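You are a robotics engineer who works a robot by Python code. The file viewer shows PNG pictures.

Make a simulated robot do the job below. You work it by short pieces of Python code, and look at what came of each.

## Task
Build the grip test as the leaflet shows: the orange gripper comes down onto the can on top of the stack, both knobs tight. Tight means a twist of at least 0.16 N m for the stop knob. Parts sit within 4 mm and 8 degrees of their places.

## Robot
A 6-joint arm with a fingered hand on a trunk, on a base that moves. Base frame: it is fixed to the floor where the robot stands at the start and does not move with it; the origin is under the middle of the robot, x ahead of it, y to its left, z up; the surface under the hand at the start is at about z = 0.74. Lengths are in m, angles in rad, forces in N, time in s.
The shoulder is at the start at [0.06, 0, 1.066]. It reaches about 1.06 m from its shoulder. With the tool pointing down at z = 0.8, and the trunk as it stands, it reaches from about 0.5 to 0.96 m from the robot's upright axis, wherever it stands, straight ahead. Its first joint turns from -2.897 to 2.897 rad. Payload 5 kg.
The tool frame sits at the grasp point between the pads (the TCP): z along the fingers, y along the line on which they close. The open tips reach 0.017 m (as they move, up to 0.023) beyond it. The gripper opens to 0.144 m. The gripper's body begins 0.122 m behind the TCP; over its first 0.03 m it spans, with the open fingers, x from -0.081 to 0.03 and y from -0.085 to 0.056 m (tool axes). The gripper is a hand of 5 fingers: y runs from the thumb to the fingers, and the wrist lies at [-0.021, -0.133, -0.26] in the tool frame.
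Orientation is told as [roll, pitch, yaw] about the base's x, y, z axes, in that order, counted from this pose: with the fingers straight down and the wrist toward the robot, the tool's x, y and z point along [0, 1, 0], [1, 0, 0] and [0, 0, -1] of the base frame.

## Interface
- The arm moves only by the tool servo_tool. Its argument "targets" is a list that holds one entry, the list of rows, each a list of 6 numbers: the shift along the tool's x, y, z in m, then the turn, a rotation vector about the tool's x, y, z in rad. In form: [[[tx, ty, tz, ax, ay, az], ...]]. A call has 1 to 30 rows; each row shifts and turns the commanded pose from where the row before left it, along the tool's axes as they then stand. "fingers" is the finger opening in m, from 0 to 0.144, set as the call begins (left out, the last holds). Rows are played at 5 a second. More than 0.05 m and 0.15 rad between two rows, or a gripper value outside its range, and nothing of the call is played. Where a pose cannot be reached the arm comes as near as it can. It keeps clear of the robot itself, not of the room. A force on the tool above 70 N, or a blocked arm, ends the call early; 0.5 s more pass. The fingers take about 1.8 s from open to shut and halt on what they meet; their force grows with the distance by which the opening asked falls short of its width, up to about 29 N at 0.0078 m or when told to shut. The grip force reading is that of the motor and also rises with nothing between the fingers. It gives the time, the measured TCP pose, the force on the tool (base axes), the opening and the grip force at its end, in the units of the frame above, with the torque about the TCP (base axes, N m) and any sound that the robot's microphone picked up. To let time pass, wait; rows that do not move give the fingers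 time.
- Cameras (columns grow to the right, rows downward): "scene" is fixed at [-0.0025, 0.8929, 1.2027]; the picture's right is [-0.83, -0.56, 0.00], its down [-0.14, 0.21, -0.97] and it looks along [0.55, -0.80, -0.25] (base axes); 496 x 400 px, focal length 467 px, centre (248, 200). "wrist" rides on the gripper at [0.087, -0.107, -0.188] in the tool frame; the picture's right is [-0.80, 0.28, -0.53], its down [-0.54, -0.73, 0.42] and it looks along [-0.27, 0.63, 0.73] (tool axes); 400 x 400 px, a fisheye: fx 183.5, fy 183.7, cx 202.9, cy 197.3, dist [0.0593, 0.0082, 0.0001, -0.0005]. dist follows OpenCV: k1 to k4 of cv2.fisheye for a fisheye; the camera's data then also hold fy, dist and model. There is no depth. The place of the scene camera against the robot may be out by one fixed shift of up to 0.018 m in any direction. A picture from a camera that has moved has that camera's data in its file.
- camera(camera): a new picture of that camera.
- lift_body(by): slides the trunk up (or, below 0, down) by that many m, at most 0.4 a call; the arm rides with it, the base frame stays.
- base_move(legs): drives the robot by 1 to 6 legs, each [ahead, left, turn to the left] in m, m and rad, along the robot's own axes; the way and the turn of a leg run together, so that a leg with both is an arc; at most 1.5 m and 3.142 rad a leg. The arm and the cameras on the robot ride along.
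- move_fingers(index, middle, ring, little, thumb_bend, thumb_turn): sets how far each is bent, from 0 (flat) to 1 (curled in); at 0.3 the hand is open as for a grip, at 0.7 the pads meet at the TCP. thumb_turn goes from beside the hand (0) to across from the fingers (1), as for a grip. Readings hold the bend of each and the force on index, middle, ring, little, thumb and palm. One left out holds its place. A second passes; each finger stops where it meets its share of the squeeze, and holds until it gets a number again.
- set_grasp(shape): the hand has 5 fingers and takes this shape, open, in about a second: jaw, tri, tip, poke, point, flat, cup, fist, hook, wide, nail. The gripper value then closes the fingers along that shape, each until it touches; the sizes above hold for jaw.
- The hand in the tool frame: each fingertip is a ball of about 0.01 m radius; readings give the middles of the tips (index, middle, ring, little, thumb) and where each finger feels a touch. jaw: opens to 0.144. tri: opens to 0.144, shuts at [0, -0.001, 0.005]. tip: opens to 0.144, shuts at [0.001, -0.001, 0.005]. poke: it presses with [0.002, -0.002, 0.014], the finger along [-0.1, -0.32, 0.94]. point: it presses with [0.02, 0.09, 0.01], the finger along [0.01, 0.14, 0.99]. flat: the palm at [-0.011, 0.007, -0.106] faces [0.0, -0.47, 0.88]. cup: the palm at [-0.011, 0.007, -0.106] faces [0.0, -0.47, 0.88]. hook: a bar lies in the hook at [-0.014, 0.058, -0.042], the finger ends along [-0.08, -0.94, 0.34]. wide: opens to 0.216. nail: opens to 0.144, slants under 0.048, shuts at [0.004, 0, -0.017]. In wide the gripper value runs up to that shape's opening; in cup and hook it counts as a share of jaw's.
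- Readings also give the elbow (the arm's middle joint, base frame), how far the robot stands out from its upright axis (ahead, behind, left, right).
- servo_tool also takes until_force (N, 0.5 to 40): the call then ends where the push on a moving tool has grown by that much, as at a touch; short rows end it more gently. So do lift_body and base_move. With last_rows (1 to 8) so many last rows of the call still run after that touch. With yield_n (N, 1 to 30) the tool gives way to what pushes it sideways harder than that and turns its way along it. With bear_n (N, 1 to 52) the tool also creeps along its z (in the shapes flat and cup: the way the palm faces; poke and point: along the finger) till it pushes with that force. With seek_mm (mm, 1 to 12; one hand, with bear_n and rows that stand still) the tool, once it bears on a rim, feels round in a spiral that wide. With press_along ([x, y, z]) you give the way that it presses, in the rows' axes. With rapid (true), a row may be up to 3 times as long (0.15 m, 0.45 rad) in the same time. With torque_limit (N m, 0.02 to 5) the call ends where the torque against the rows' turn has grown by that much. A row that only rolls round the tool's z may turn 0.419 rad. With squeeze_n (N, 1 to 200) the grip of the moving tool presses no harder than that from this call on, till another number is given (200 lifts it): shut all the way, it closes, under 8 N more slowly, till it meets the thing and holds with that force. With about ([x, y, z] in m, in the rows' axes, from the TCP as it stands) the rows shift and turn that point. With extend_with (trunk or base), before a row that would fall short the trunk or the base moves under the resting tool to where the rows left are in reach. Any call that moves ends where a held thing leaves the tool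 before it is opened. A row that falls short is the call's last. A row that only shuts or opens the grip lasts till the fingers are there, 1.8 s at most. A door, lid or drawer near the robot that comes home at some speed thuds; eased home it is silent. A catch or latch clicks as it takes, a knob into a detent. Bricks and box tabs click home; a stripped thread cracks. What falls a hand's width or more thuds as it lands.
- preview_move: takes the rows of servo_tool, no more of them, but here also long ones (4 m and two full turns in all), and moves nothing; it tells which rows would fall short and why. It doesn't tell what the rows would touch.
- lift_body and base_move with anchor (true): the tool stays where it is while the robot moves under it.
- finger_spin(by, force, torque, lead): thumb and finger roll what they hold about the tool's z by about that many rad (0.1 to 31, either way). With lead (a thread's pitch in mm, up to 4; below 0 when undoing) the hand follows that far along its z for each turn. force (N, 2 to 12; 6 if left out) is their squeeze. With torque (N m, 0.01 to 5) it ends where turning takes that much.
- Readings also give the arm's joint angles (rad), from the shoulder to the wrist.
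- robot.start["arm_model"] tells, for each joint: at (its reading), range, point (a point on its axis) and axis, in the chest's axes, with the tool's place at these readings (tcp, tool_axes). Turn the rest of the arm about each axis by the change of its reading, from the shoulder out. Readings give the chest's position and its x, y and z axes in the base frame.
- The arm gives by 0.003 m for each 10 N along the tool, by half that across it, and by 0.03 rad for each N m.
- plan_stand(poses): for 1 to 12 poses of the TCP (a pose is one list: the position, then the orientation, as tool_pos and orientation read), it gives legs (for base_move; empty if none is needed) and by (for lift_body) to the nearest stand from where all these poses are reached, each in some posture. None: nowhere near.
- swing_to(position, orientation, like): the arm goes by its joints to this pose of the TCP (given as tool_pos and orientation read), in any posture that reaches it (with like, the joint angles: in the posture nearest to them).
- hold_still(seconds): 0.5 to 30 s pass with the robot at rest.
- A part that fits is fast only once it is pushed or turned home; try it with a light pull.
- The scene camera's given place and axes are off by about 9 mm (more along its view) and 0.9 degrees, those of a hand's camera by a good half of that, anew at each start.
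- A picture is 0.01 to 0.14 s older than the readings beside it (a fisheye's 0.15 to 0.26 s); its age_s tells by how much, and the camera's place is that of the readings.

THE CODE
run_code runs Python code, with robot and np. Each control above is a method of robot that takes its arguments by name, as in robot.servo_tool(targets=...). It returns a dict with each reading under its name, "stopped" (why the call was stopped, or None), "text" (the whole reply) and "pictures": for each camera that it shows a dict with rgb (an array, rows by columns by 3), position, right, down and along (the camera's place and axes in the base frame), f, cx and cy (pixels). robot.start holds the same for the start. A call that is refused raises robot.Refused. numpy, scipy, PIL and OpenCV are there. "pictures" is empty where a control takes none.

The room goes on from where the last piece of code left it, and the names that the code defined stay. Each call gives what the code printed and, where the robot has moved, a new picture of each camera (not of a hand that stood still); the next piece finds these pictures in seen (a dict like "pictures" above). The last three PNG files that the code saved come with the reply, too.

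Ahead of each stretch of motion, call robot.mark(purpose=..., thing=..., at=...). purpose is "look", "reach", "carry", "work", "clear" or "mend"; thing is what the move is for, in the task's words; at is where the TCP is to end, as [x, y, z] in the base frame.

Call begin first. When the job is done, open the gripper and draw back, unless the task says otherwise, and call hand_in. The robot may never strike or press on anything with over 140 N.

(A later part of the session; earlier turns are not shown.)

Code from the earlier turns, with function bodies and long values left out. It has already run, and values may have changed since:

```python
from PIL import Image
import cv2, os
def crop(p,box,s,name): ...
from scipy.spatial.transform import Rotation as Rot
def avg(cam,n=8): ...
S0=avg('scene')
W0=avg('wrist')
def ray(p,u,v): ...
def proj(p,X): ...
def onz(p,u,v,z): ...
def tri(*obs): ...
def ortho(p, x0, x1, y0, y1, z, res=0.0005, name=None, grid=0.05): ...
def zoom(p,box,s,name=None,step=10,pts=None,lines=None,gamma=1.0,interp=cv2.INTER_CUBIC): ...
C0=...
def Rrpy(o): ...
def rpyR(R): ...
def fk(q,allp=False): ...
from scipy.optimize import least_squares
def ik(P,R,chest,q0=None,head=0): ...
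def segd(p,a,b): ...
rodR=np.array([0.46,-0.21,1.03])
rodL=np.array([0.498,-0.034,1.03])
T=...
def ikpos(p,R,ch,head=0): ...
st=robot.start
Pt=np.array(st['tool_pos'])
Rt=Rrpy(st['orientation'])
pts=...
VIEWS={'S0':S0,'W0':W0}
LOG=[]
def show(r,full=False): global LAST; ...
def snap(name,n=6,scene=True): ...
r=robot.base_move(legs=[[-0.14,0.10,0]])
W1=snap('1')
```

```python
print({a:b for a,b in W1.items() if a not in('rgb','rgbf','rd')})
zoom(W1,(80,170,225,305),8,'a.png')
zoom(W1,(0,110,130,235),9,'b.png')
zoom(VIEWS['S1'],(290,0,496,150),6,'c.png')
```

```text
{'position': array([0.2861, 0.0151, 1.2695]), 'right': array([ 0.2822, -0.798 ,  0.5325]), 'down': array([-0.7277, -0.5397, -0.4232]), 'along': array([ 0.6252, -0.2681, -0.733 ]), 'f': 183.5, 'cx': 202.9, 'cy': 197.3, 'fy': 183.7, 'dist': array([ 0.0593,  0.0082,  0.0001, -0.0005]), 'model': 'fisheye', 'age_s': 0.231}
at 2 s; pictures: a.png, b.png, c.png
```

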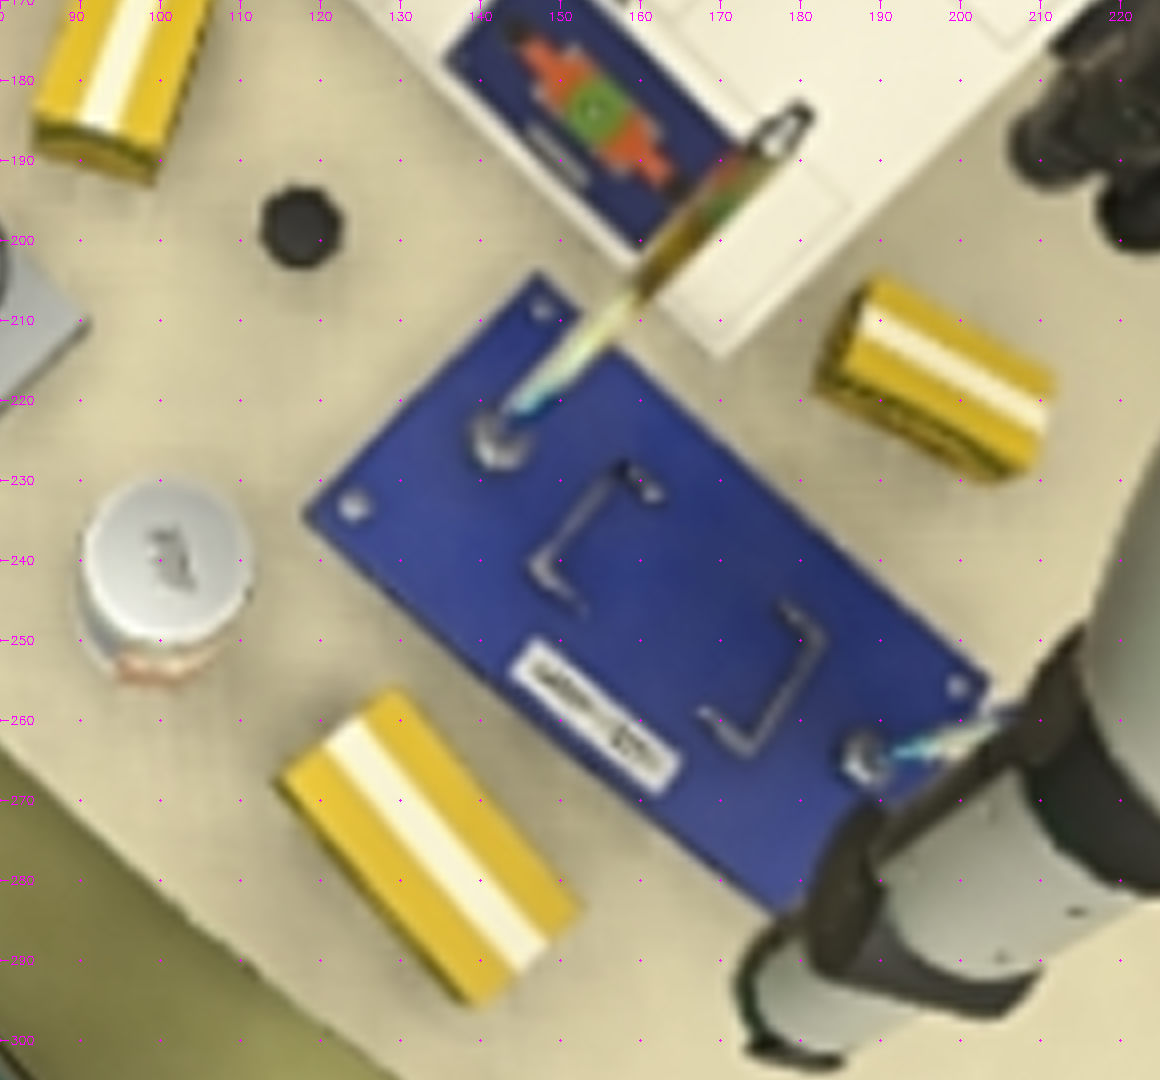

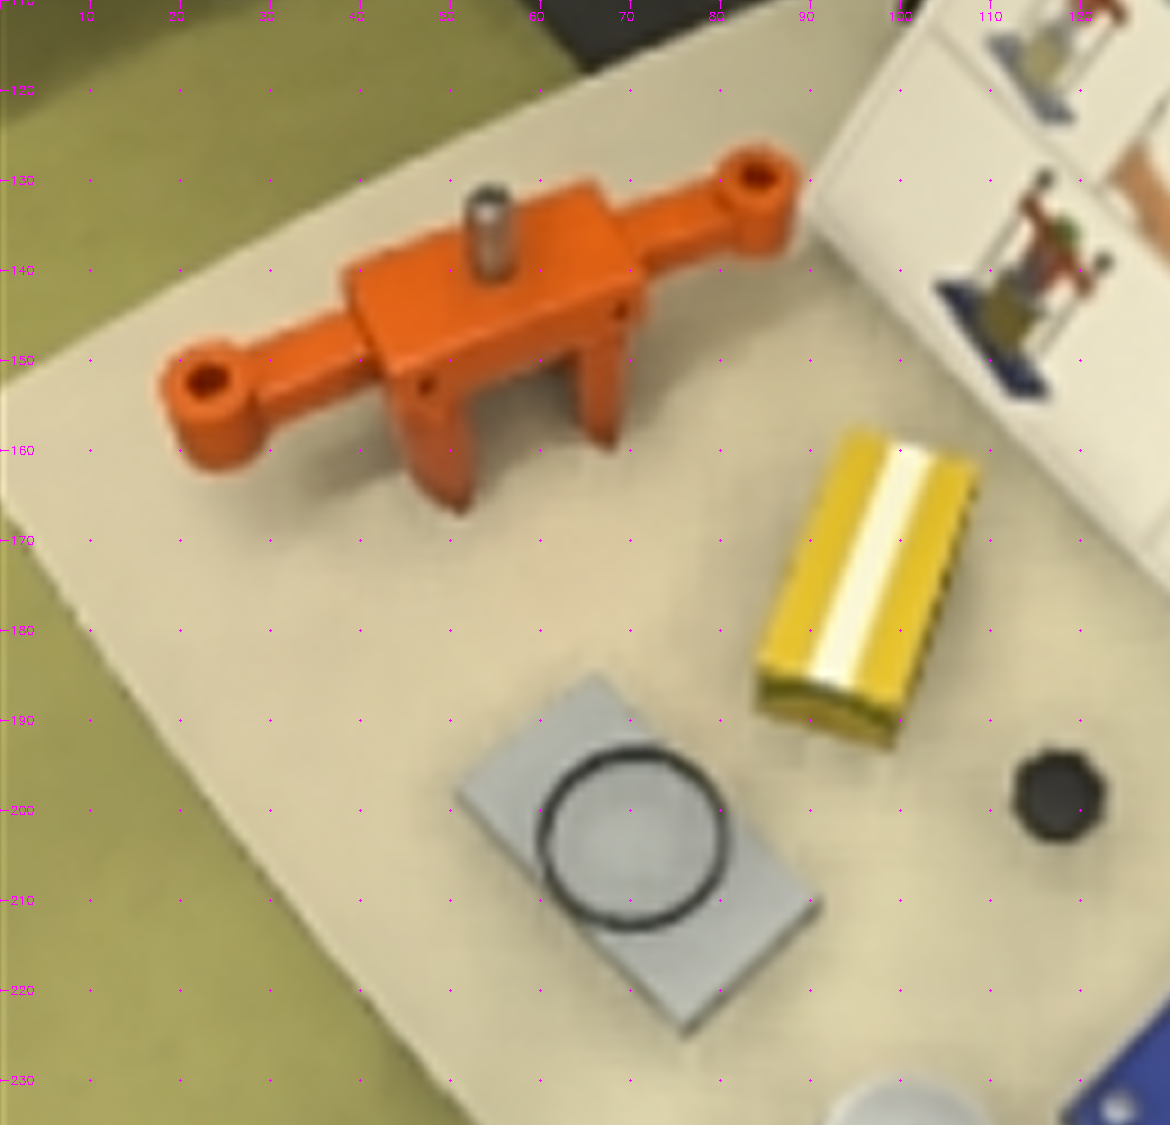

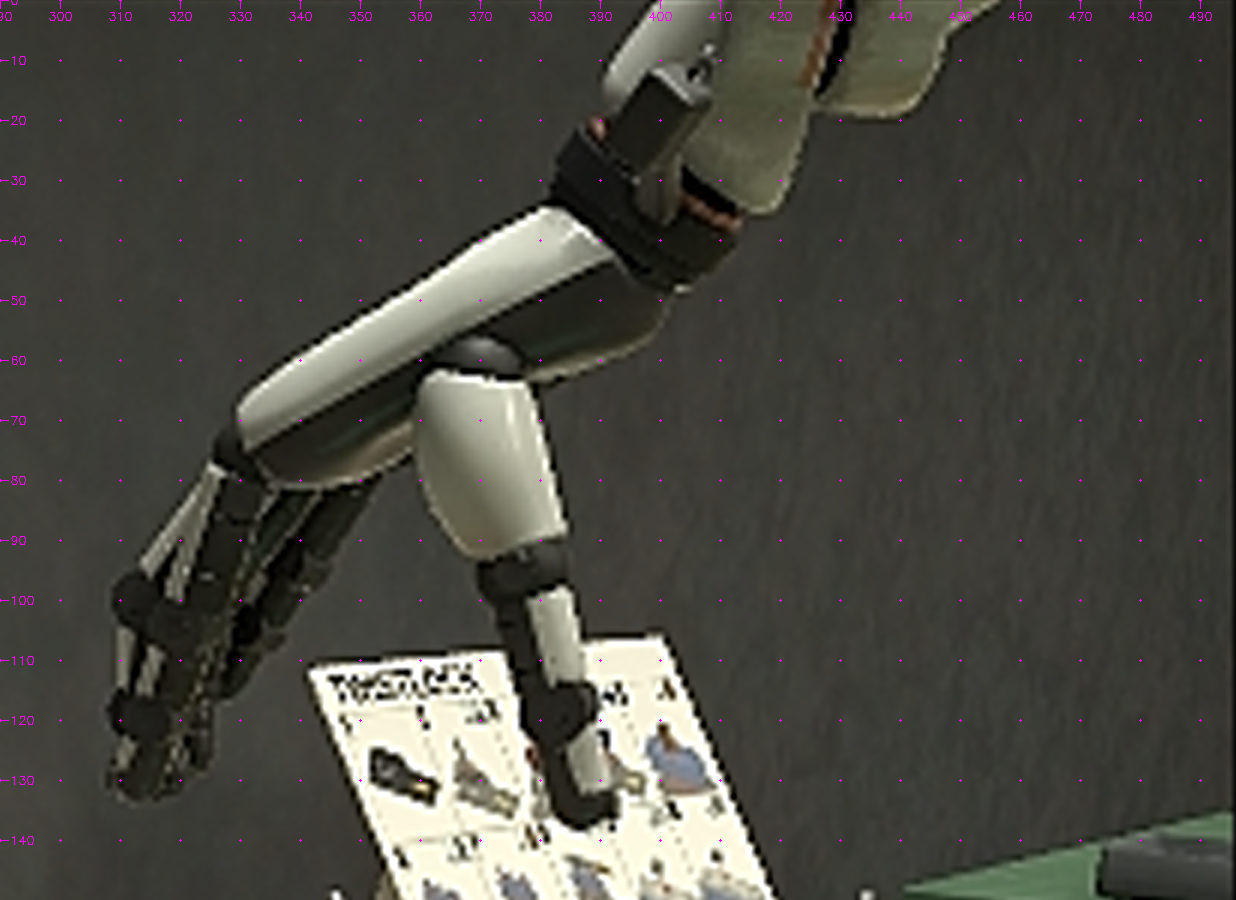

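```python
def Rz(a): c,s=np.cos(a),np.sin(a); return np.array([[c,-s,0],[s,c,0],[0,0,1.]])
def camR(p): 
    M=np.array([p['right'],p['down'],p['along']]).T
    U,_,Vt=np.linalg.svd(M); return U@Vt
# nominal mount of wrist cam in tool frame (from readings)
def toolread(rd): return np.array(rd['tool_pos']),Rrpy(rd['orientation'])
W0['rd']={k:v for k,v in robot.start.items() if k!='pictures'}; S0['rd']=W0['rd']
for w in (W0,W1):
    P_,R_=toolread(w['rd']); print((R_.T@(w['position']-P_)).round(4)); print((R_.T@camR(w)).T.round(4))
PAR={};PRI={}
def addp(n,v,s=None):
    PAR[n]=np.atleast_1d(np.array(v,float)).copy()
    if s is not None: PRI[n]=(PAR[n].copy(),np.ones_like(PAR[n])*s)
addp('dW',np.zeros(6),np.r_[[0.003]*3,[0.005]*3]); addp('dS',np.zeros(6),np.r_[[0.012]*3,[0.01]*3])
addp('zt',0.742,0.01)
addp('plate',[0.479,-0.12,-0.2]); addp('plateD',[0.136,0.25,0.012,0.056,0.113,0.0925,0.28],0.02)
addp('boxD',[0.047,0.095,0.035],0.01)
addp('b1',[0.355,-0.07,-0.4]);addp('b2',[0.624,-0.18,0.05]);addp('b3',[0.555,0.17,-1.2])
addp('gp',[0.44,0.17,-0.2]);addp('gpD',[0.06,0.1,0.012],0.01)
addp('can',[0.385,0.04,0.09]);addp('k1',[0.531,0.07]);addp('kH',0.025,0.01)
addp('gr',[0.55,0.3,1.37]);addp('grD',[0.04,0.085,0.1,0.1,0.13],0.03)
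for k in('lBR','lTR','lTL','lBL'): addp(k,tri((S0,*C0[k][0]),(W0,*C0[k][1]))[0])
def loc(pose,x,y,z): 
    c,s=np.cos(pose[2]),np.sin(pose[2]); return np.array([pose[0]+c*x-s*y,pose[1]+s*x+c*y,z])
def PT(n,P):
    zt=P['zt'][0]
    if callable(n): return n(P)
    if isinstance(n,np.ndarray): return n
    if n in P and len(P[n])==3 and n[0] in 'lx': return P[n]
    a=n.split('.')
    if a[0]=='plate':
        D=P['plateD']
        if a[1]=='c': return loc(P['plate'],int(a[2])*D[0]/2,int(a[3])*D[1]/2,zt+D[2]*int(a[4]))
        if a[1]=='s': return loc(P['plate'],int(a[2])*D[3],int(a[3])*D[4],zt+D[2]+0.002)
        if a[1]=='rod': return loc(P['plate'],0,int(a[2])*D[5],zt+D[6])
    if a[0] in('b1','b2','b3'):
        D=P['boxD']; return loc(P[a[0]],int(a[1])*D[0]/2,int(a[2])*D[1]/2,zt+D[2]*int(a[3]))
    if a[0]=='gp':
        D=P['gpD']; return loc(P['gp'],int(a[1])*D[0]/2,int(a[2])*D[1]/2,zt+D[2]*int(a[3]))
    if n=='can': return np.r_[P['can'][:2],zt+P['can'][2]]
    if n in('k1','k2'): return np.r_[P[n],zt+P['kH'][0]]
    if a[0]=='gr':
        D=P['grD']
        if a[1]=='c': return loc(P['gr'],int(a[2])*D[0]/2,int(a[3])*D[1]/2,zt+D[2])
        if a[1]=='h': return loc(P['gr'],0,int(a[2])*P['plateD'][5],zt+D[3])
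        if a[1]=='pin': return loc(P['gr'],0,0,zt+D[4])
    raise KeyError(n)
def cam(v,P=None):
    P=PAR if P is None else P
    p=VIEWS[v]; R=p.get('R_')
    if R is None: R=p['R_']=camR(p)
    d=P['dW'] if v[0]=='W' else P['dS']
    pos=p['position']+R@d[:3]; R=R@Rot.from_rotvec(d[3:]).as_matrix()
    if 'v'+v in P:
        e=P['v'+v]; pos=pos+e[:3]; R=Rot.from_rotvec(e[3:]).as_matrix()@R
    q=dict(p); q.update(position=pos,right=R[:,0],down=R[:,1],along=R[:,2]); return q
OBS=[]
def ob(v,d,s=0.6):
    for n,uv in d.items(): OBS.append((v,n,np.array(uv,float),s))
ob('S0',{'plate.c.1.1.1':(262.7,264.5),'plate.c.-1.1.1':(306.5,281.5),'plate.c.-1.-1.1':(370.3,252),'plate.c.1.-1.1':(327,238.3),'plate.c.1.1.0':(262.7,268),'plate.c.-1.1.0':(306.5,285.7),
'plate.s.1.1':(269.7,262.7),'plate.s.-1.1':(305.8,277),'plate.s.-1.-1':(363.5,250.7),'plate.s.1.-1':(328.2,240),'plate.rod.1':(296.4,157.8),'plate.rod.-1':(346.2,148.5),
'lBR':(275.5,254),'lTR':(237.3,147.5),'lTL':(86,168.5),'lBL':(131,308),'k1':(258.3,276.3),'can':(326.8,259),
'b1.-1.1.1':(350.5,275),'b1.-1.-1.1':(382.5,265),'b1.1.-1.1':(367,258),'b1.-1.1.0':(351,289.5),'b1.-1.-1.0':(382,278.5),
'b3.-1.-1.1':(242.5,292),'b3.1.-1.1':(248.3,282),'b3.-1.-1.0':(242.5,307.5),'b3.1.1.1':(203,276.5),'b3.-1.1.1':(195.5,286.5),
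'gp.1.-1.1':(276.7,296.3),'gp.-1.-1.1':(299.5,306.5),'gp.-1.1.1':(262.3,326.8),'gp.1.1.1':(239.5,315.5),'gp.-1.1.0':(262.3,332.5),'gp.1.1.0':(239.5,321),
'b2.1.-1.1':(280,224.3),'b2.-1.1.1':(279,238.5),'b2.-1.1.0':(279,249.5),
'gr.h.1':(207.5,312.4),'gr.h.-1':(160.5,272.2),'gr.pin':(181,274.5),'gr.c.1.1':(181,304.7),'gr.c.-1.1':(204.8,297.3),'gr.c.1.-1':(160,285)})
ob('W0',{'plate.c.1.1.1':(97,222.5),'plate.c.-1.1.1':(60.3,258.3),'plate.c.-1.-1.1':(137,322.5),'plate.c.1.-1.1':(164.5,282),
'plate.s.1.1':(96.3,228.3),'plate.s.-1.1':(67,257.7),'plate.s.-1.-1':(136.4,316.5),'plate.s.1.-1':(159,283.8),'plate.rod.1':(88,215),
'lBR':(124.3,235),'lTR':(194.8,159),'lTL':(85.5,56.7),'lBL':(40.5,141),'k1':(62,217),'can':(31,269),
'b1.-1.1.1':(53.3,297.5),'b1.-1.-1.1':(81,330),'b1.1.-1.1':(95.5,317),'b1.1.1.1':(69,284.7),
'b3.-1.-1.1':(25.3,201.5),'b3.1.-1.1':(42,206.7),'b3.1.1.1':(55,174.7),'b3.-1.1.1':(39.3,170),
'gp.1.-1.1':(33,230.7),'gp.-1.-1.1':(16.5,246.7),'gp.1.1.1':(9,201.7),
'b2.1.-1.1':(176.3,236.3),'b2.-1.1.1':(141.3,236),'b2.1.1.1':(147.5,222),'b2.-1.-1.1':(171,251),'gr.h.-1':(26.8,139.7),'gr.c.1.-1':(7.7,141.7),'gr.c.-1.-1':(11.8,152.5)})
ob('W1',{'plate.c.1.1.1':(147.2,203.6),'plate.c.-1.1.1':(117.8,234),'plate.c.1.-1.1':(204,254.5),'plate.s.1.1':(147.7,208.6),'plate.s.-1.1':(124.2,233.3),'plate.s.1.-1':(199.6,255.8),'plate.rod.1':(180,184),
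'lBR':(170,215),'lBL':(89.3,134.5),'k1':(117.6,198.2),'can':(101,240),
'b1.-1.1.1':(114.8,266.8),'b1.-1.-1.1':(140,296),'b1.1.-1.1':(153,283.5),'b1.1.1.1':(129,255.5),
'b2.1.1.1':(190,204),'b2.1.-1.1':(212.3,216.5),'b2.-1.-1.1':(208.3,229),'b2.-1.1.1':(185.8,216),
'b3.-1.-1.1':(84.3,183.8),'b3.1.-1.1':(99.8,188.3),'b3.1.1.1':(108.8,161.5),'b3.-1.1.1':(94.5,157),
'gp.1.1.1':(66,184.5),'gp.1.-1.1':(91.3,210.5),'gp.-1.-1.1':(76.3,224.3),'gp.-1.1.1':(50.7,198),
'gr.h.1':(23,152.2),'gr.h.-1':(84.2,129.4),'gr.pin':(54.2,132.2),'gr.c.1.1':(38,140),'gr.c.-1.1':(43,151.3),'gr.c.-1.-1':(70.5,140.5),'gr.c.1.-1':(66,130)})
def tipw(v,i):
    rd=VIEWS[v]['rd'];P_,R_=toolread(rd); return P_+R_@np.array(rd['fingertips'][i])
OBS+= [('S0',tipw('S0',4),np.array([342,124.]),1.0),('S0',tipw('S0',0),np.array([280.5,121.3]),1.0),('S1',tipw('S1',4),np.array([387,133.7]),1.0),('S1',tipw('S1',0),np.array([312.5,128.8]),1.0)]
OBS+= [('W0',tipw('W0',0),np.array([211.3,188.3]),1.5),('W0',tipw('W0',1),np.array([223,196.3]),1.5)]
for v in('W0','W1'): addp('v'+v,np.zeros(6),np.r_[[0.0007]*3,[0.0015]*3])
EOBS=[] # (view, fn(P)->Nx3, uv Nx2, normal Nx2, sigma)
def solve(free=None,verbose=True,obs=None,eobs=None):
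    obs=OBS if obs is None else obs; eobs=EOBS if eobs is None else eobs
    names=list(PAR) if free is None else free
    x0=np.concatenate([PAR[n] for n in names]); 
    def unp(x):
        P=dict(PAR);i=0
        for n in names: P[n]=x[i:i+len(PAR[n])]; i+=len(PAR[n])
        return P
    byv={}
    for o in obs: byv.setdefault(o[0],[]).append(o)
    def f(x):
        P=unp(x); cs={};out=[]
        for v,os_ in byv.items():
            cs[v]=cam(v,P)
            uv=proj(cs[v],np.array([PT(o[1],P) for o in os_]))
            out.append(((uv-np.array([o[2] for o in os_]))/np.array([o[3] for o in os_])[:,None]).ravel())
        for v,fn,uv,nr,s in eobs:
            if v not in cs: cs[v]=cam(v,P)
            out.append(((proj(cs[v],fn(P,cs[v]))-uv)*nr).sum(1)/s)
        for n in names:
            if n in PRI: out.append((P[n]-PRI[n][0])/PRI[n][1])
        return np.concatenate(out)
    s=least_squares(f,x0,loss='soft_l1',f_scale=1.5,x_scale=0.01,max_nfev=40)
    P=unp(s.x); PAR.update({n:P[n].copy() for n in names})
    sd=np.sqrt(np.diag(np.linalg.pinv(s.jac.T@s.jac))); SD=unp(sd)
    if verbose:
        print('rms',np.sqrt(np.mean(s.fun**2)),len(s.fun))
        for n in names: print(n,PAR[n].round(4),'+-',SD[n].round(4))
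        for o in obs:
            e=proj(cam(o[0]),PT(o[1],PAR))-o[2]
            if np.abs(e).max()>2.2*o[3]: print('  res',o[0],o[1],e.round(1))
solve()
```

```text
[ 0.088  -0.1073 -0.1896]
[[-0.795   0.2858 -0.5351]
 [-0.5441 -0.726   0.4205]
 [-0.2683  0.6254  0.7327]]
[ 0.0893 -0.1077 -0.1885]
[[-0.7964  0.2838 -0.5341]
 [-0.542  -0.7266  0.4221]
 [-0.2683  0.6257  0.7325]]
rms 0.5297984933050385 276
dW [-0.0004  0.0023 -0.0103 -0.0042  0.0045 -0.0027] +- [0.0018 0.0016 0.0026 0.0031 0.0031 0.0033]
dS [-0.0023  0.0007  0.0195 -0.0113  0.0045  0.0035] +- [0.0051 0.0032 0.0072 0.0027 0.0042 0.0023]
zt [0.7406] +- [0.0027]
plate [ 0.4752 -0.1214 -0.2146] +- [0.0016 0.0021 0.0049]
plateD [0.1378 0.2565 0.0105 0.0559 0.1165 0.094  0.2744] +- [0.0014 0.002  0.0009 0.0007 0.001  0.0009 0.0021]
boxD [0.0485 0.0992 0.034 ] +- [0.0007 0.0009 0.0008]
b1 [ 0.3502 -0.0723 -0.3954] +- [0.0018 0.0023 0.0095]
b2 [ 0.6246 -0.1855  0.0605] +- [0.0021 0.0023 0.0128]
b3 [ 0.5523  0.173  -1.2196] +- [0.0021 0.0028 0.0106]
gp [ 0.4329  0.1782 -0.1795] +- [0.0019 0.0029 0.0085]
gpD [0.0592 0.1083 0.0115] +- [0.0009 0.0012 0.0009]
can [0.3779 0.0457 0.0862] +- [0.0019 0.0025 0.0015]
k1 [0.5257 0.0754] +- [0.0021 0.0026]
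kH [0.0211] +- [0.0016]
gr [0.5303 0.3191 1.1783] +- [0.0023 0.0035 0.0078]
grD [0.0443 0.0868 0.084  0.0855 0.116 ] +- [0.0012 0.0014 0.0011 0.0012 0.0015]
lBR [ 0.5838 -0.0957  0.745 ] +- [0.0022 0.0025 0.0033]
lTR [ 0.7278 -0.1313  1.0054] +- [0.003  0.0024 0.0022]
lTL [0.8242 0.2759 1.0053] +- [0.0036 0.0036 0.002 ]
lBL [0.6798 0.3081 0.7422] +- [0.0032 0.0037 0.0032]
vW0 [ 0.      0.0005 -0.0004  0.0006  0.0002 -0.0005] +- [0.0006 0.0007 0.0007 0.0014 0.0013 0.0014]
vW1 [-0.0003 -0.0004  0.0006 -0.0012 -0.0001  0.0003] +- [0.0007 0.0007 0.0008 0.0015 0.0013 0.0013]
at 2 s; pictures: none, as the robot has not moved
```

```python
from scipy.spatial.transform import Slerp
from scipy.interpolate import CubicSpline
CMD=[np.array([0.3928,-0.0730,1.0815]),Rrpy([0.001,0,-0.001])]
def meas(r=None): return toolread(LAST if r is None else r)
def sync(): CMD[0],CMD[1]=meas()
def mkposes(wps,step=0.035,astep=0.11,blend=0.04,ease=True,start=None):
    # wps: list of (P,R); rounded corners, eased ends
    st=CMD if start is None else start
    Ps=[np.array(st[0])]+[np.array(w[0],float) for w in wps]; Rs=[st[1]]+[w[1] for w in wps]
    seg=[max(np.linalg.norm(Ps[i+1]-Ps[i])/step,np.linalg.norm(Rot.from_matrix(Rs[i].T@Rs[i+1]).as_rotvec())/astep,1e-6) for i in range(len(wps))]
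    s=np.r_[0,np.cumsum(seg)]; sl=Slerp(s,Rot.from_matrix(np.array(Rs)))
    n=int(np.ceil(s[-1]*(1.15 if ease and s[-1]>2 else 1)-1e-6)); n=max(n,1)
    u=np.arange(1,n+1)/n
    if ease and n>3:
        w=np.ones(n); w[0]=0.6; w[-1]=0.45; w[-2]=0.85; u=np.cumsum(w)/w.sum()
    out=[]
    b=blend/step
    for t in u*s[-1]:
        h=min(b,t,s[-1]-t); tt=np.clip(t+np.linspace(-h,h,9),0,s[-1])
        P=np.array([np.interp(tt,s,[p[k] for p in Ps]).mean() for k in range(3)])
        out.append((P,sl(tt).mean().as_matrix()))
    return out
def torows(poses,start=None):
    P,R=CMD if start is None else start; rows=[]
    for p,r in poses:
        rows.append([float(x) for x in np.r_[R.T@(p-P),Rot.from_matrix(R.T@r).as_rotvec()]]); P,R=p,r
    return rows
def play(poses,quiet=False,**kw):
    rows=torows(poses); assert len(rows)<=30,len(rows)
    r=robot.servo_tool(targets=[rows],**kw); show(r)
    CMD[0],CMD[1]=poses[-1][0].copy(),poses[-1][1].copy()
    P,R=meas(); e=P-CMD[0]; a=Rot.from_matrix(R@CMD[1].T).as_rotvec()
    print('   err mm',(e*1000).round(1),'rot',a.round(3),'rows',len(rows))
    txt=r['text'].split('\n'); extra=[l for l in txt if l.split(':')[0] not in('t','tool_pos','orientation','ft_force','ft_torque','width','gripper_force','shape','bend','finger forces','fingertips','joint angles','elbow','trunk travel left (down, up)','robot x, y, heading','stands out','chest position','chest axes')]
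    if extra: print('   >>',extra)
    if r['stopped']: sync()
    return r
def go(wps,step=0.035,astep=0.11,blend=0.04,ease=True,**kw): return play(mkposes(wps,step,astep,blend,ease),**kw)
def still(n=1,**kw): return play([(CMD[0].copy(),CMD[1].copy())]*n,**kw)
def Y(yaw,roll=0,pitch=0): return Rrpy([roll,pitch,yaw])
def lift(by,**kw):
    r=robot.lift_body(by=by,**kw); show(r); CMD[0]=CMD[0]+[0,0,by]; print('   err mm',((meas()[0]-CMD[0])*1000).round(1)); return r
r=robot.set_grasp(shape='tri'); show(r); print(r['fingertips'],r['bend'])
b=PAR['b1']; G=loc(b,0,0.016,1.05)
r=go([(G,Y(b[2]))],fingers=0.078); print(r['fingertips'],r['bend'])
r=lift(-0.19)
W2=snap('2')
```

```text
t 2.5 pos [0.3923, -0.0729, 1.0831] ori [-0.001, -0.001, -0.004] F [0.1, 0.6, 0.7] T [-0.04, -0.03, 0.01] w 0.1422 gf 0.0 stopped None
   q [0.518, -0.154, 0.0, 2.011, 0.216, 0.88, -0.993] chest [-0.1393, 0.0995, 1.0655] ff [0.0, 0.0, 0.0, 0.1, 0.0, 0.0]
[[0.0119, 0.0814, 0.0048], [-0.0122, 0.0818, 0.0052], [-0.0347, -0.01, -0.0719], [-0.0516, -0.0128, -0.0801], [-0.0002, -0.0828, 0.0024]] [0.31, 0.3, 0.92, 0.93, 0.31, 0.97]
t 4.0 pos [0.3557, -0.0573, 1.0502] ori [0.003, -0.005, -0.394] F [-1.0, -0.3, 0.5] T [0.02, -0.04, 0.0] w 0.0759 gf 0.1 stopped None
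   q [0.393, -0.309, 0.0, 2.234, -0.164, 0.66, -0.171] chest [-0.1394, 0.0996, 1.0655] ff [0.0, 0.0, 0.0, 0.1, 0.0, 0.1]
   err mm [-0.7  0.2  0.2] rot [ 0.001 -0.006  0.001] rows 5
   >> ["joints allow a turn about the tool's z of: [0.0, 0.0]"]
[[0.0121, 0.0457, 0.0064], [-0.0133, 0.047, 0.0043], [-0.0352, -0.01, -0.0797], [-0.052, -0.0125, -0.0887], [0.0002, -0.0486, 0.0035]] [0.5, 0.49, 0.96, 0.97, 0.48, 1.0]
t 6.8 pos [0.3566, -0.0585, 0.8607] ori [0.002, -0.001, -0.392] F [-0.8, 0.5, -0.8] T [0.0, -0.01, -0.01] w 0.0781 gf 0.1 stopped None
   q [0.394, -0.307, 0.0, 2.234, -0.162, 0.656, -0.175] chest [-0.1393, 0.0993, 0.8789] ff [0.0, 0.0, 0.1, 0.0, 0.0, 0.0]
   err mm [ 0.2 -1.   0.7]
wrist noise 7.895507456330284
scene noise 0.407393313172043
at 7 s; pictures: scene, wrist
```

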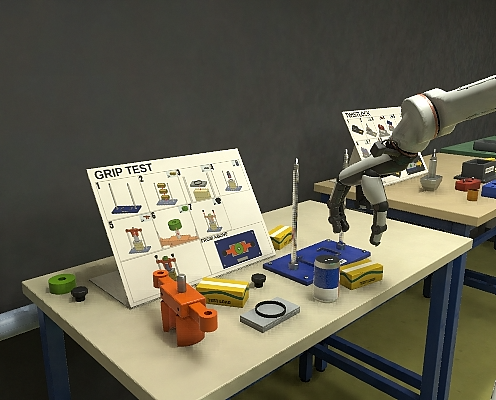

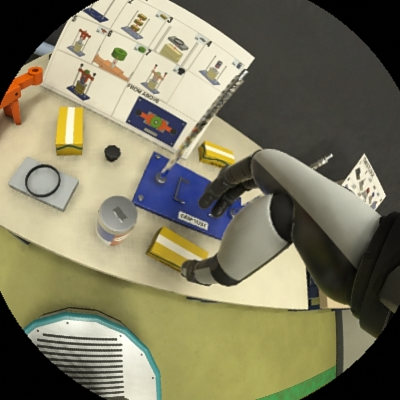

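```python
def boxlines(n,P=None):
    P=PAR if P is None else P
    pre=n+'.c' if n=='plate' else n
    c=lambda i,j,k:PT('%s.%d.%d.%d'%(pre,i,j,k),P)
    ring=[(1,1),(1,-1),(-1,-1),(-1,1),(1,1)]
    return [[c(i,j,1) for i,j in ring]]
def rodlines():
    out=[]
    for s in(1,-1):
        t=PT('plate.rod.%d'%s,PAR); out.append([t,np.r_[t[:2],PAR['zt'][0]+0.012]])
    return out
def allpts(): return [PT(n,PAR) for n in sorted({o[1] for o in OBS if isinstance(o[1],str)})]
c=cam('W2')
zoom(c,(90,130,260,290),7,'a.png',pts=allpts())
zoom(c,(0,60,130,220),7,'b.png',pts=allpts())
zoom(cam('S2'),(320,70,496,300),5,'c.png',pts=[tipw('S2',i) for i in range(5)]+[c['position'],meas()[0]+meas()[1]@np.array([-0.021,-0.133,-0.26])])
```

```text
at 7 s; pictures: a.png, b.png, c.png
```

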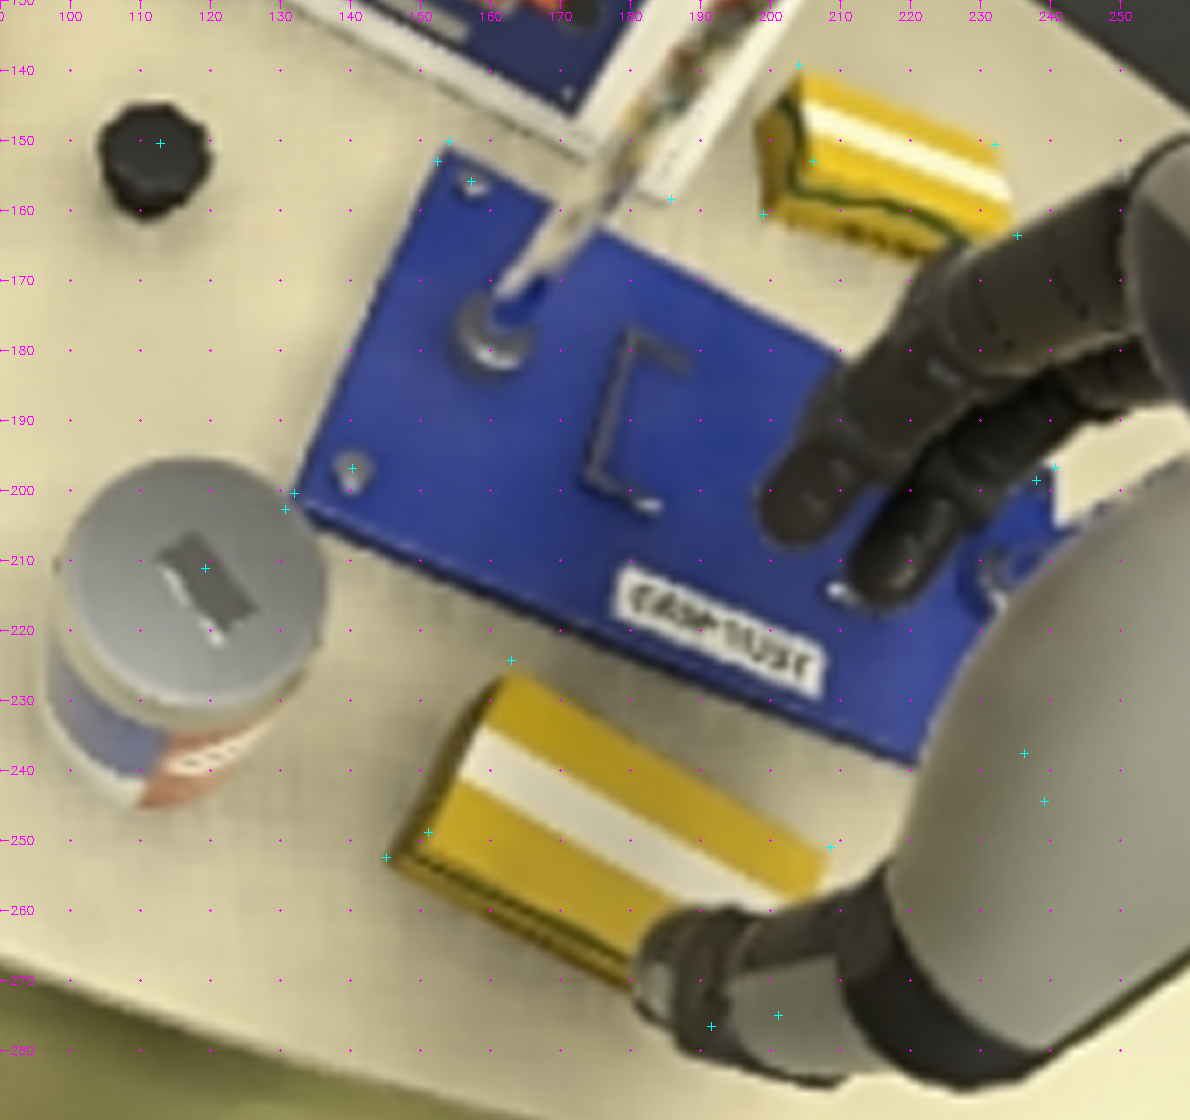

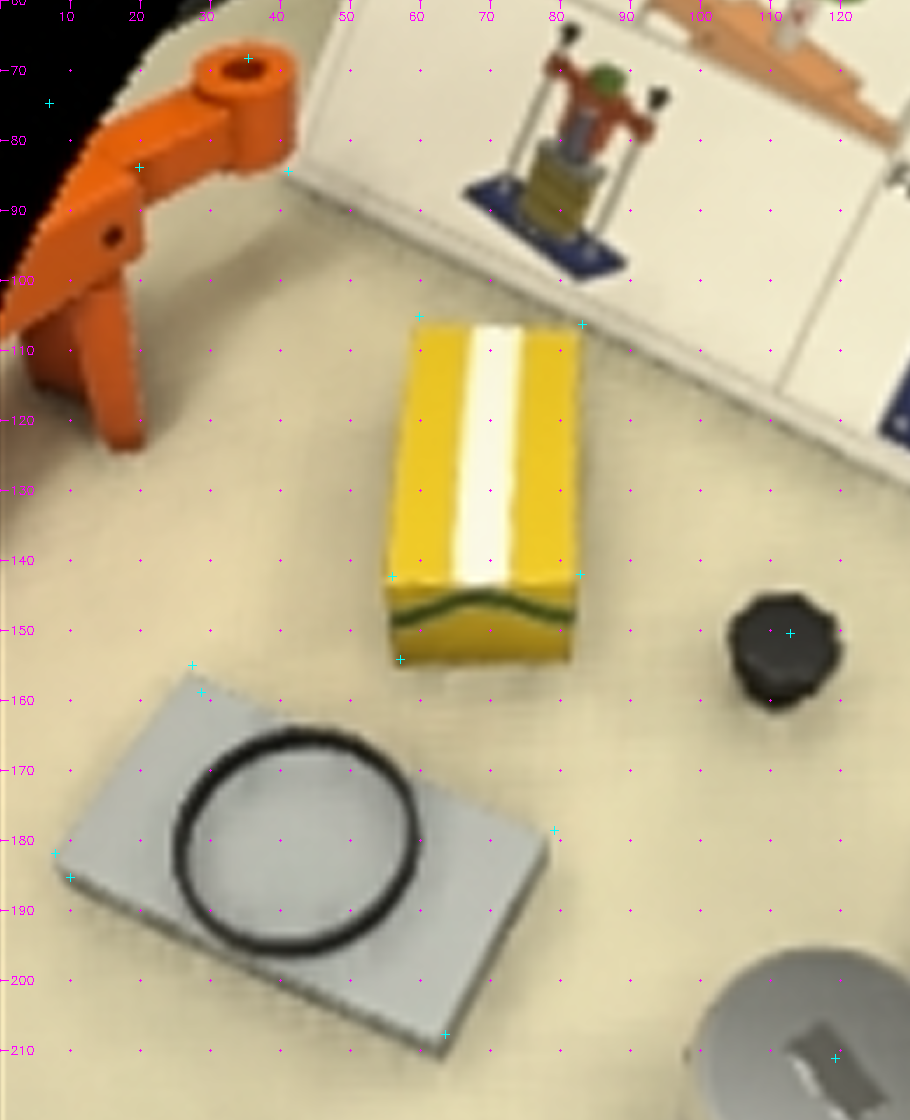

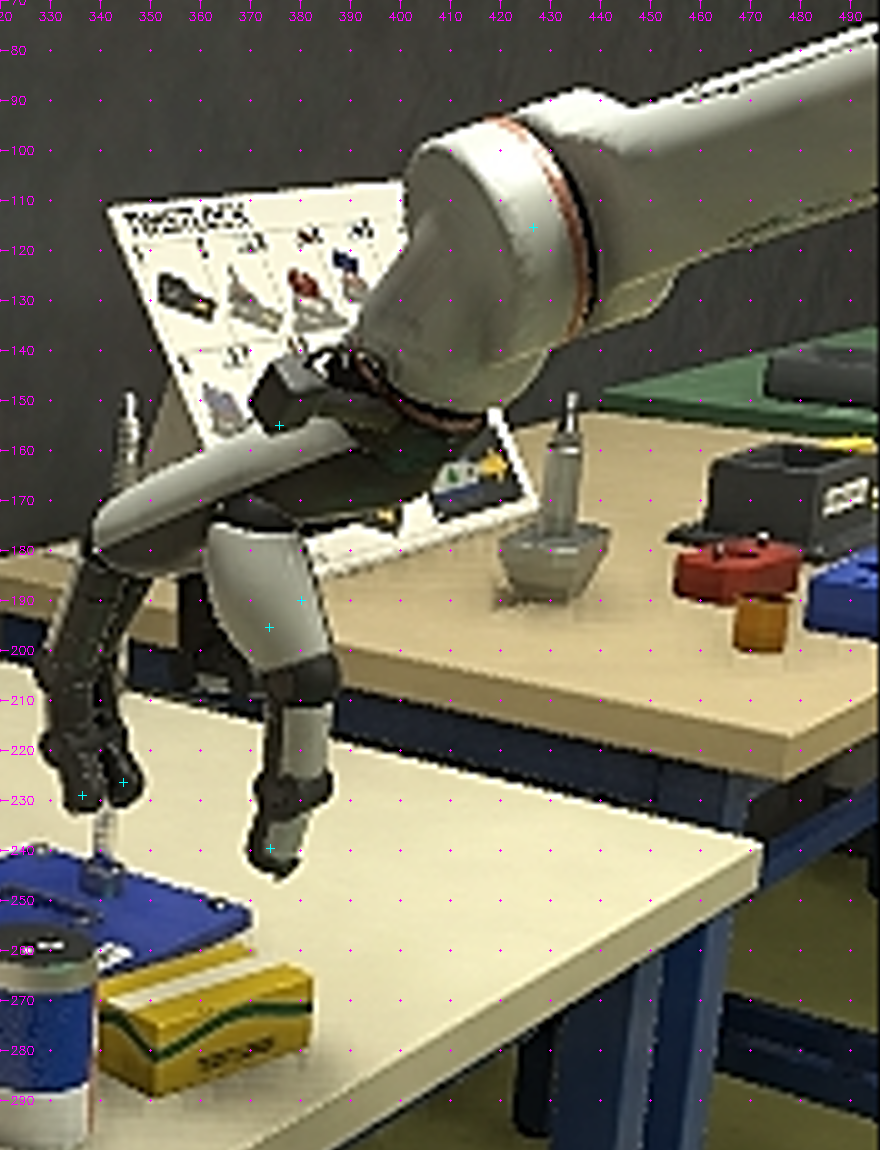

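```python
from scipy.ndimage import map_coordinates, gaussian_filter1d
addp('vW2',np.zeros(6),np.r_[[0.0007]*3,[0.0015]*3])
ob('W2',{'plate.c.1.1.1':(153.5,150.8),'plate.s.1.1':(157.3,156),'plate.s.-1.1':(140.2,197.2),'k1':(112.3,151.2),'can':(118,212.5),'lBR':(185.5,159),'lBL':(40.5,85.5),
'b1.1.1.1':(162.3,225.7),'b1.-1.1.1':(150,249.7),'b1.-1.1.0':(145,253.3),'b1.1.-1.1':(208.5,251.5),'b2.1.1.1':(204.3,140),'b2.1.-1.1':(232.3,150.8),'b2.-1.1.0':(199,161),
'b3.-1.1.1':(59.3,106.3),'b3.1.1.1':(83,106.7),'b3.-1.-1.1':(55.2,143),'b3.1.-1.1':(82.5,143),'b3.-1.-1.0':(56.3,154.8),'b3.1.-1.0':(81.5,154.4),
'gp.1.1.1':(27,155.7),'gp.1.-1.1':(78.3,179.5),'gp.-1.-1.1':(62.7,209.3),'gp.-1.1.1':(7.5,182.5),'gr.h.-1':(34.8,69.7),'gr.c.-1.-1':(19.3,84.7)})
OBS+=[('S2',tipw('S2',4),np.array([374.5,240.7]),1.0),('S2',tipw('S2',0),np.array([336.5,228.3]),1.0),('W2',tipw('W2',0),np.array([204,202.]),1.5),('W2',tipw('W2',1),np.array([216.8,211.]),1.5)]
solve(verbose=False)
def findedge(v,fn,tang,rng=2.0,mask=None,ming=8):
    c=cam(v); X=fn(PAR,c); uv=proj(c,X); t=proj(c,X+tang*1e-4)-uv; t/=np.linalg.norm(t,axis=1)[:,None]; nr=np.c_[-t[:,1],t[:,0]]
    s=np.arange(-rng-2,rng+2.01,0.125); im=VIEWS[v]['rgbf']; out=[];keep=[]
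    for i in range(len(X)):
        if not(3<uv[i,0]<im.shape[1]-4 and 3<uv[i,1]<im.shape[0]-4): continue
        if v[0]=='W' and np.hypot(*(uv[i]-[203,197]))>222: continue
        if mask is not None and mask[int(round(uv[i,1])),int(round(uv[i,0]))]: continue
        prof=0
        for o in(-1,0,1):
            xy=uv[i]+np.outer(s,nr[i])+o*t[i]
            prof=prof+np.array([map_coordinates(im[...,k],[xy[:,1],xy[:,0]],order=1) for k in range(3)])/3
        g=np.linalg.norm(gaussian_filter1d(prof,5,axis=1,order=1),axis=0)*8
        m=np.abs(s)<=rng; j=np.argmax(g*m)
        if g[j]<ming or abs(s[j])>=rng-1e-6: continue
        out.append(uv[i]+s[j]*nr[i]); keep.append(i)
    keep=np.array(keep,int)
    return keep,np.array(out),nr[keep]
def edge(v,a,b,n=8,t0=0.1,t1=0.9,s=0.6,**kw):
    ts=np.linspace(t0,t1,n)[:,None]
    fn=lambda P,c,ts=ts:PT(a,P)*(1-ts)+PT(b,P)*ts
    k,uv,nr=findedge(v,fn,PT(b,PAR)-PT(a,PAR),**kw)
    if len(k)==0: return []
    return [(v,(lambda P,c,ts=ts[k]:PT(a,P)*(1-ts)+PT(b,P)*ts),uv,nr,s)]
def silh(v,pre,**kw):
    # outline edges of a box-like part as seen from view v
    c=cam(v)['position']; N=lambda i,j,k:'%s.%d.%d.%d'%(pre,i,j,k); out=[]
    cen=np.mean([PT(N(i,j,k),PAR) for i in(1,-1) for j in(1,-1) for k in(0,1)],0)
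    def facing(ax,sg):
        pts=[PT(N(*(lambda l:l)([ (sg if ax==0 else i),(sg if ax==1 else j),(sg if ax==2 else k)])),PAR) for i in(1,-1) for j in(1,-1) for k in(0,1)]
        m=np.mean(pts,0); n=(m-cen)/np.linalg.norm(m-cen); d=(c-m)/np.linalg.norm(c-m); return n@d
    vals=[(1,-1),(1,-1),(1,0)]
    for ax in range(3):
        o=[i for i in range(3) if i!=ax]
        for s1 in vals[o[0]]:
            for s2 in vals[o[1]]:
                f1,f2=facing(o[0],s1),facing(o[1],s2)
                if f1*f2<0:
                    A=[0,0,0];A[o[0]]=s1;A[o[1]]=s2;B=list(A);A[ax]=vals[ax][0];B[ax]=vals[ax][1]
                    L=np.linalg.norm(proj(cam(v),PT(N(*A),PAR))-proj(cam(v),PT(N(*B),PAR)))
                    if L>8 and max(f1,f2)*(PAR['boxD'][2] if pre[0]=='b' else 0.012)>0: out+=edge(v,N(*A),N(*B),n=int(min(10,L/3)),t0=2.5/L,t1=1-2.5/L,**kw)
    return out
def polymask(v,polys):
    m=np.zeros(VIEWS[v]['rgb'].shape[:2],np.uint8)
    for p in polys: cv2.fillPoly(m,[np.array(p,np.int32)],1)
    return m
HAND=[(250,145),(400,145),(400,400),(300,300),(230,290),(205,308),(168,308),(168,285),(185,266),(210,246),(222,222),(200,195),(205,175)]
M={'W0':polymask('W0',[HAND,[(82,210),(94,210),(94,245),(82,245)],[(145,290),(175,295),(175,306),(145,302)]]),
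'W1':polymask('W1',[HAND,[(146,213),(156,205),(162,212),(152,220)]]),
'W2':polymask('W2',[[(250,145),(400,145),(400,400),(300,300),(205,292),(177,280),(177,258),(214,250),(225,220),(195,212),(205,180),(222,162)],[(166,156),(180,156),(178,168),(164,168)],[(95,192),(140,192),(140,240),(95,240)]]),
'S0':polymask('S0',[[(311,254),(342,254),(342,305),(311,305)],[(288,150),(300,150),(300,262),(288,262)],[(336,150),(348,150),(348,248),(336,248)],[(150,265),(208,265),(220,340),(150,340)],[(255,220),(266,220),(278,256),(260,256)],[(252,298),(288,298),(288,320),(252,320)]])}
def build_static():
    E=[]
    for v in M:
        for pre in('plate.c','b1','b2','b3','gp'): E+=silh(v,pre,mask=M[v])
    return E
for it in range(2):
    EOBS[:]=build_static(); solve(verbose=it==1)
def showe(v,box,s,name,E=None,**kw):
    c=cam(v); im=zoom(c,box,s,None,**kw)
    for e in (EOBS if E is None else E):
        if e[0]!=v: continue
        for a,b in zip(e[2],proj(c,e[1](PAR,c))):
            cv2.circle(im,tuple(((a-box[:2])*s).round().astype(int)),2,(255,0,0),-1); cv2.circle(im,tuple(((b-box[:2])*s).round().astype(int)),1,(0,255,255),-1)
    Image.fromarray(im).save(name)
showe('W2',(0,90,260,290),5,'a.png',step=0); showe('S0',(180,210,400,345),6,'b.png',step=0)
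```

```text
rms 0.7705174706449576 875
dW [-0.0007  0.0017 -0.0125 -0.0031  0.0044 -0.0016] +- [0.0014 0.0012 0.0019 0.0026 0.0025 0.0028]
dS [-0.0081  0.0035  0.0177 -0.0088  0.009   0.0037] +- [0.0043 0.0022 0.004  0.0018 0.0039 0.0016]
zt [0.7405] +- [0.0017]
plate [ 0.475  -0.1201 -0.2161] +- [0.0012 0.0016 0.0041]
plateD [0.1386 0.2581 0.0107 0.0559 0.1167 0.0941 0.2748] +- [0.0007 0.0011 0.0005 0.0005 0.0007 0.0007 0.0014]
boxD [0.0484 0.0988 0.0347] +- [0.0003 0.0005 0.0004]
b1 [ 0.3491 -0.0706 -0.394 ] +- [0.0011 0.0017 0.0061]
b2 [ 0.6249 -0.1849  0.0599] +- [0.0016 0.0017 0.0089]
b3 [ 0.5517  0.1755 -1.2228] +- [0.0014 0.0016 0.0059]
gp [ 0.4332  0.1827 -0.1816] +- [0.0013 0.0017 0.0063]
gpD [0.0584 0.1059 0.0128] +- [0.0005 0.0006 0.0006]
can [0.3774 0.0479 0.0856] +- [0.0013 0.0017 0.0014]
k1 [0.5256 0.0774] +- [0.0016 0.0017]
kH [0.0212] +- [0.0014]
gr [0.5304 0.3222 1.1732] +- [0.0018 0.002  0.0073]
grD [0.0442 0.0873 0.0843 0.0857 0.1162] +- [0.0011 0.0012 0.0007 0.0008 0.0012]
lBR [ 0.5836 -0.0943  0.7454] +- [0.0019 0.0019 0.0024]
lTR [ 0.7272 -0.13    1.0061] +- [0.0026 0.0021 0.002 ]
lTL [0.8244 0.2777 1.0055] +- [0.0027 0.0025 0.0017]
lBL [0.6794 0.3106 0.7426] +- [0.0023 0.0022 0.0021]
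vW0 [ 0.0003  0.0003 -0.0021  0.0006 -0.0004 -0.0001] +- [0.0006 0.0006 0.001  0.0013 0.0013 0.0011]
vW1 [-0.0014  0.      0.0012 -0.0023  0.0001  0.0001] +- [0.0009 0.0006 0.0009 0.0015 0.0013 0.0011]
vW2 [ 0.0002 -0.0004  0.0003  0.0008  0.0001 -0.0001] +- [0.0006 0.0006 0.0007 0.0013 0.0013 0.0011]
  res S0 b1.-1.1.1 [1.5 0. ]
  res W0 gp.1.-1.1 [-1.4 -1. ]
  res W1 gp.1.-1.1 [-0.9 -1.5]
  res W2 gp.1.-1.1 [-1.4 -1.1]
  res W2 gp.-1.-1.1 [-1.4 -2.3]
at 7 s; pictures: a.png, b.png
```

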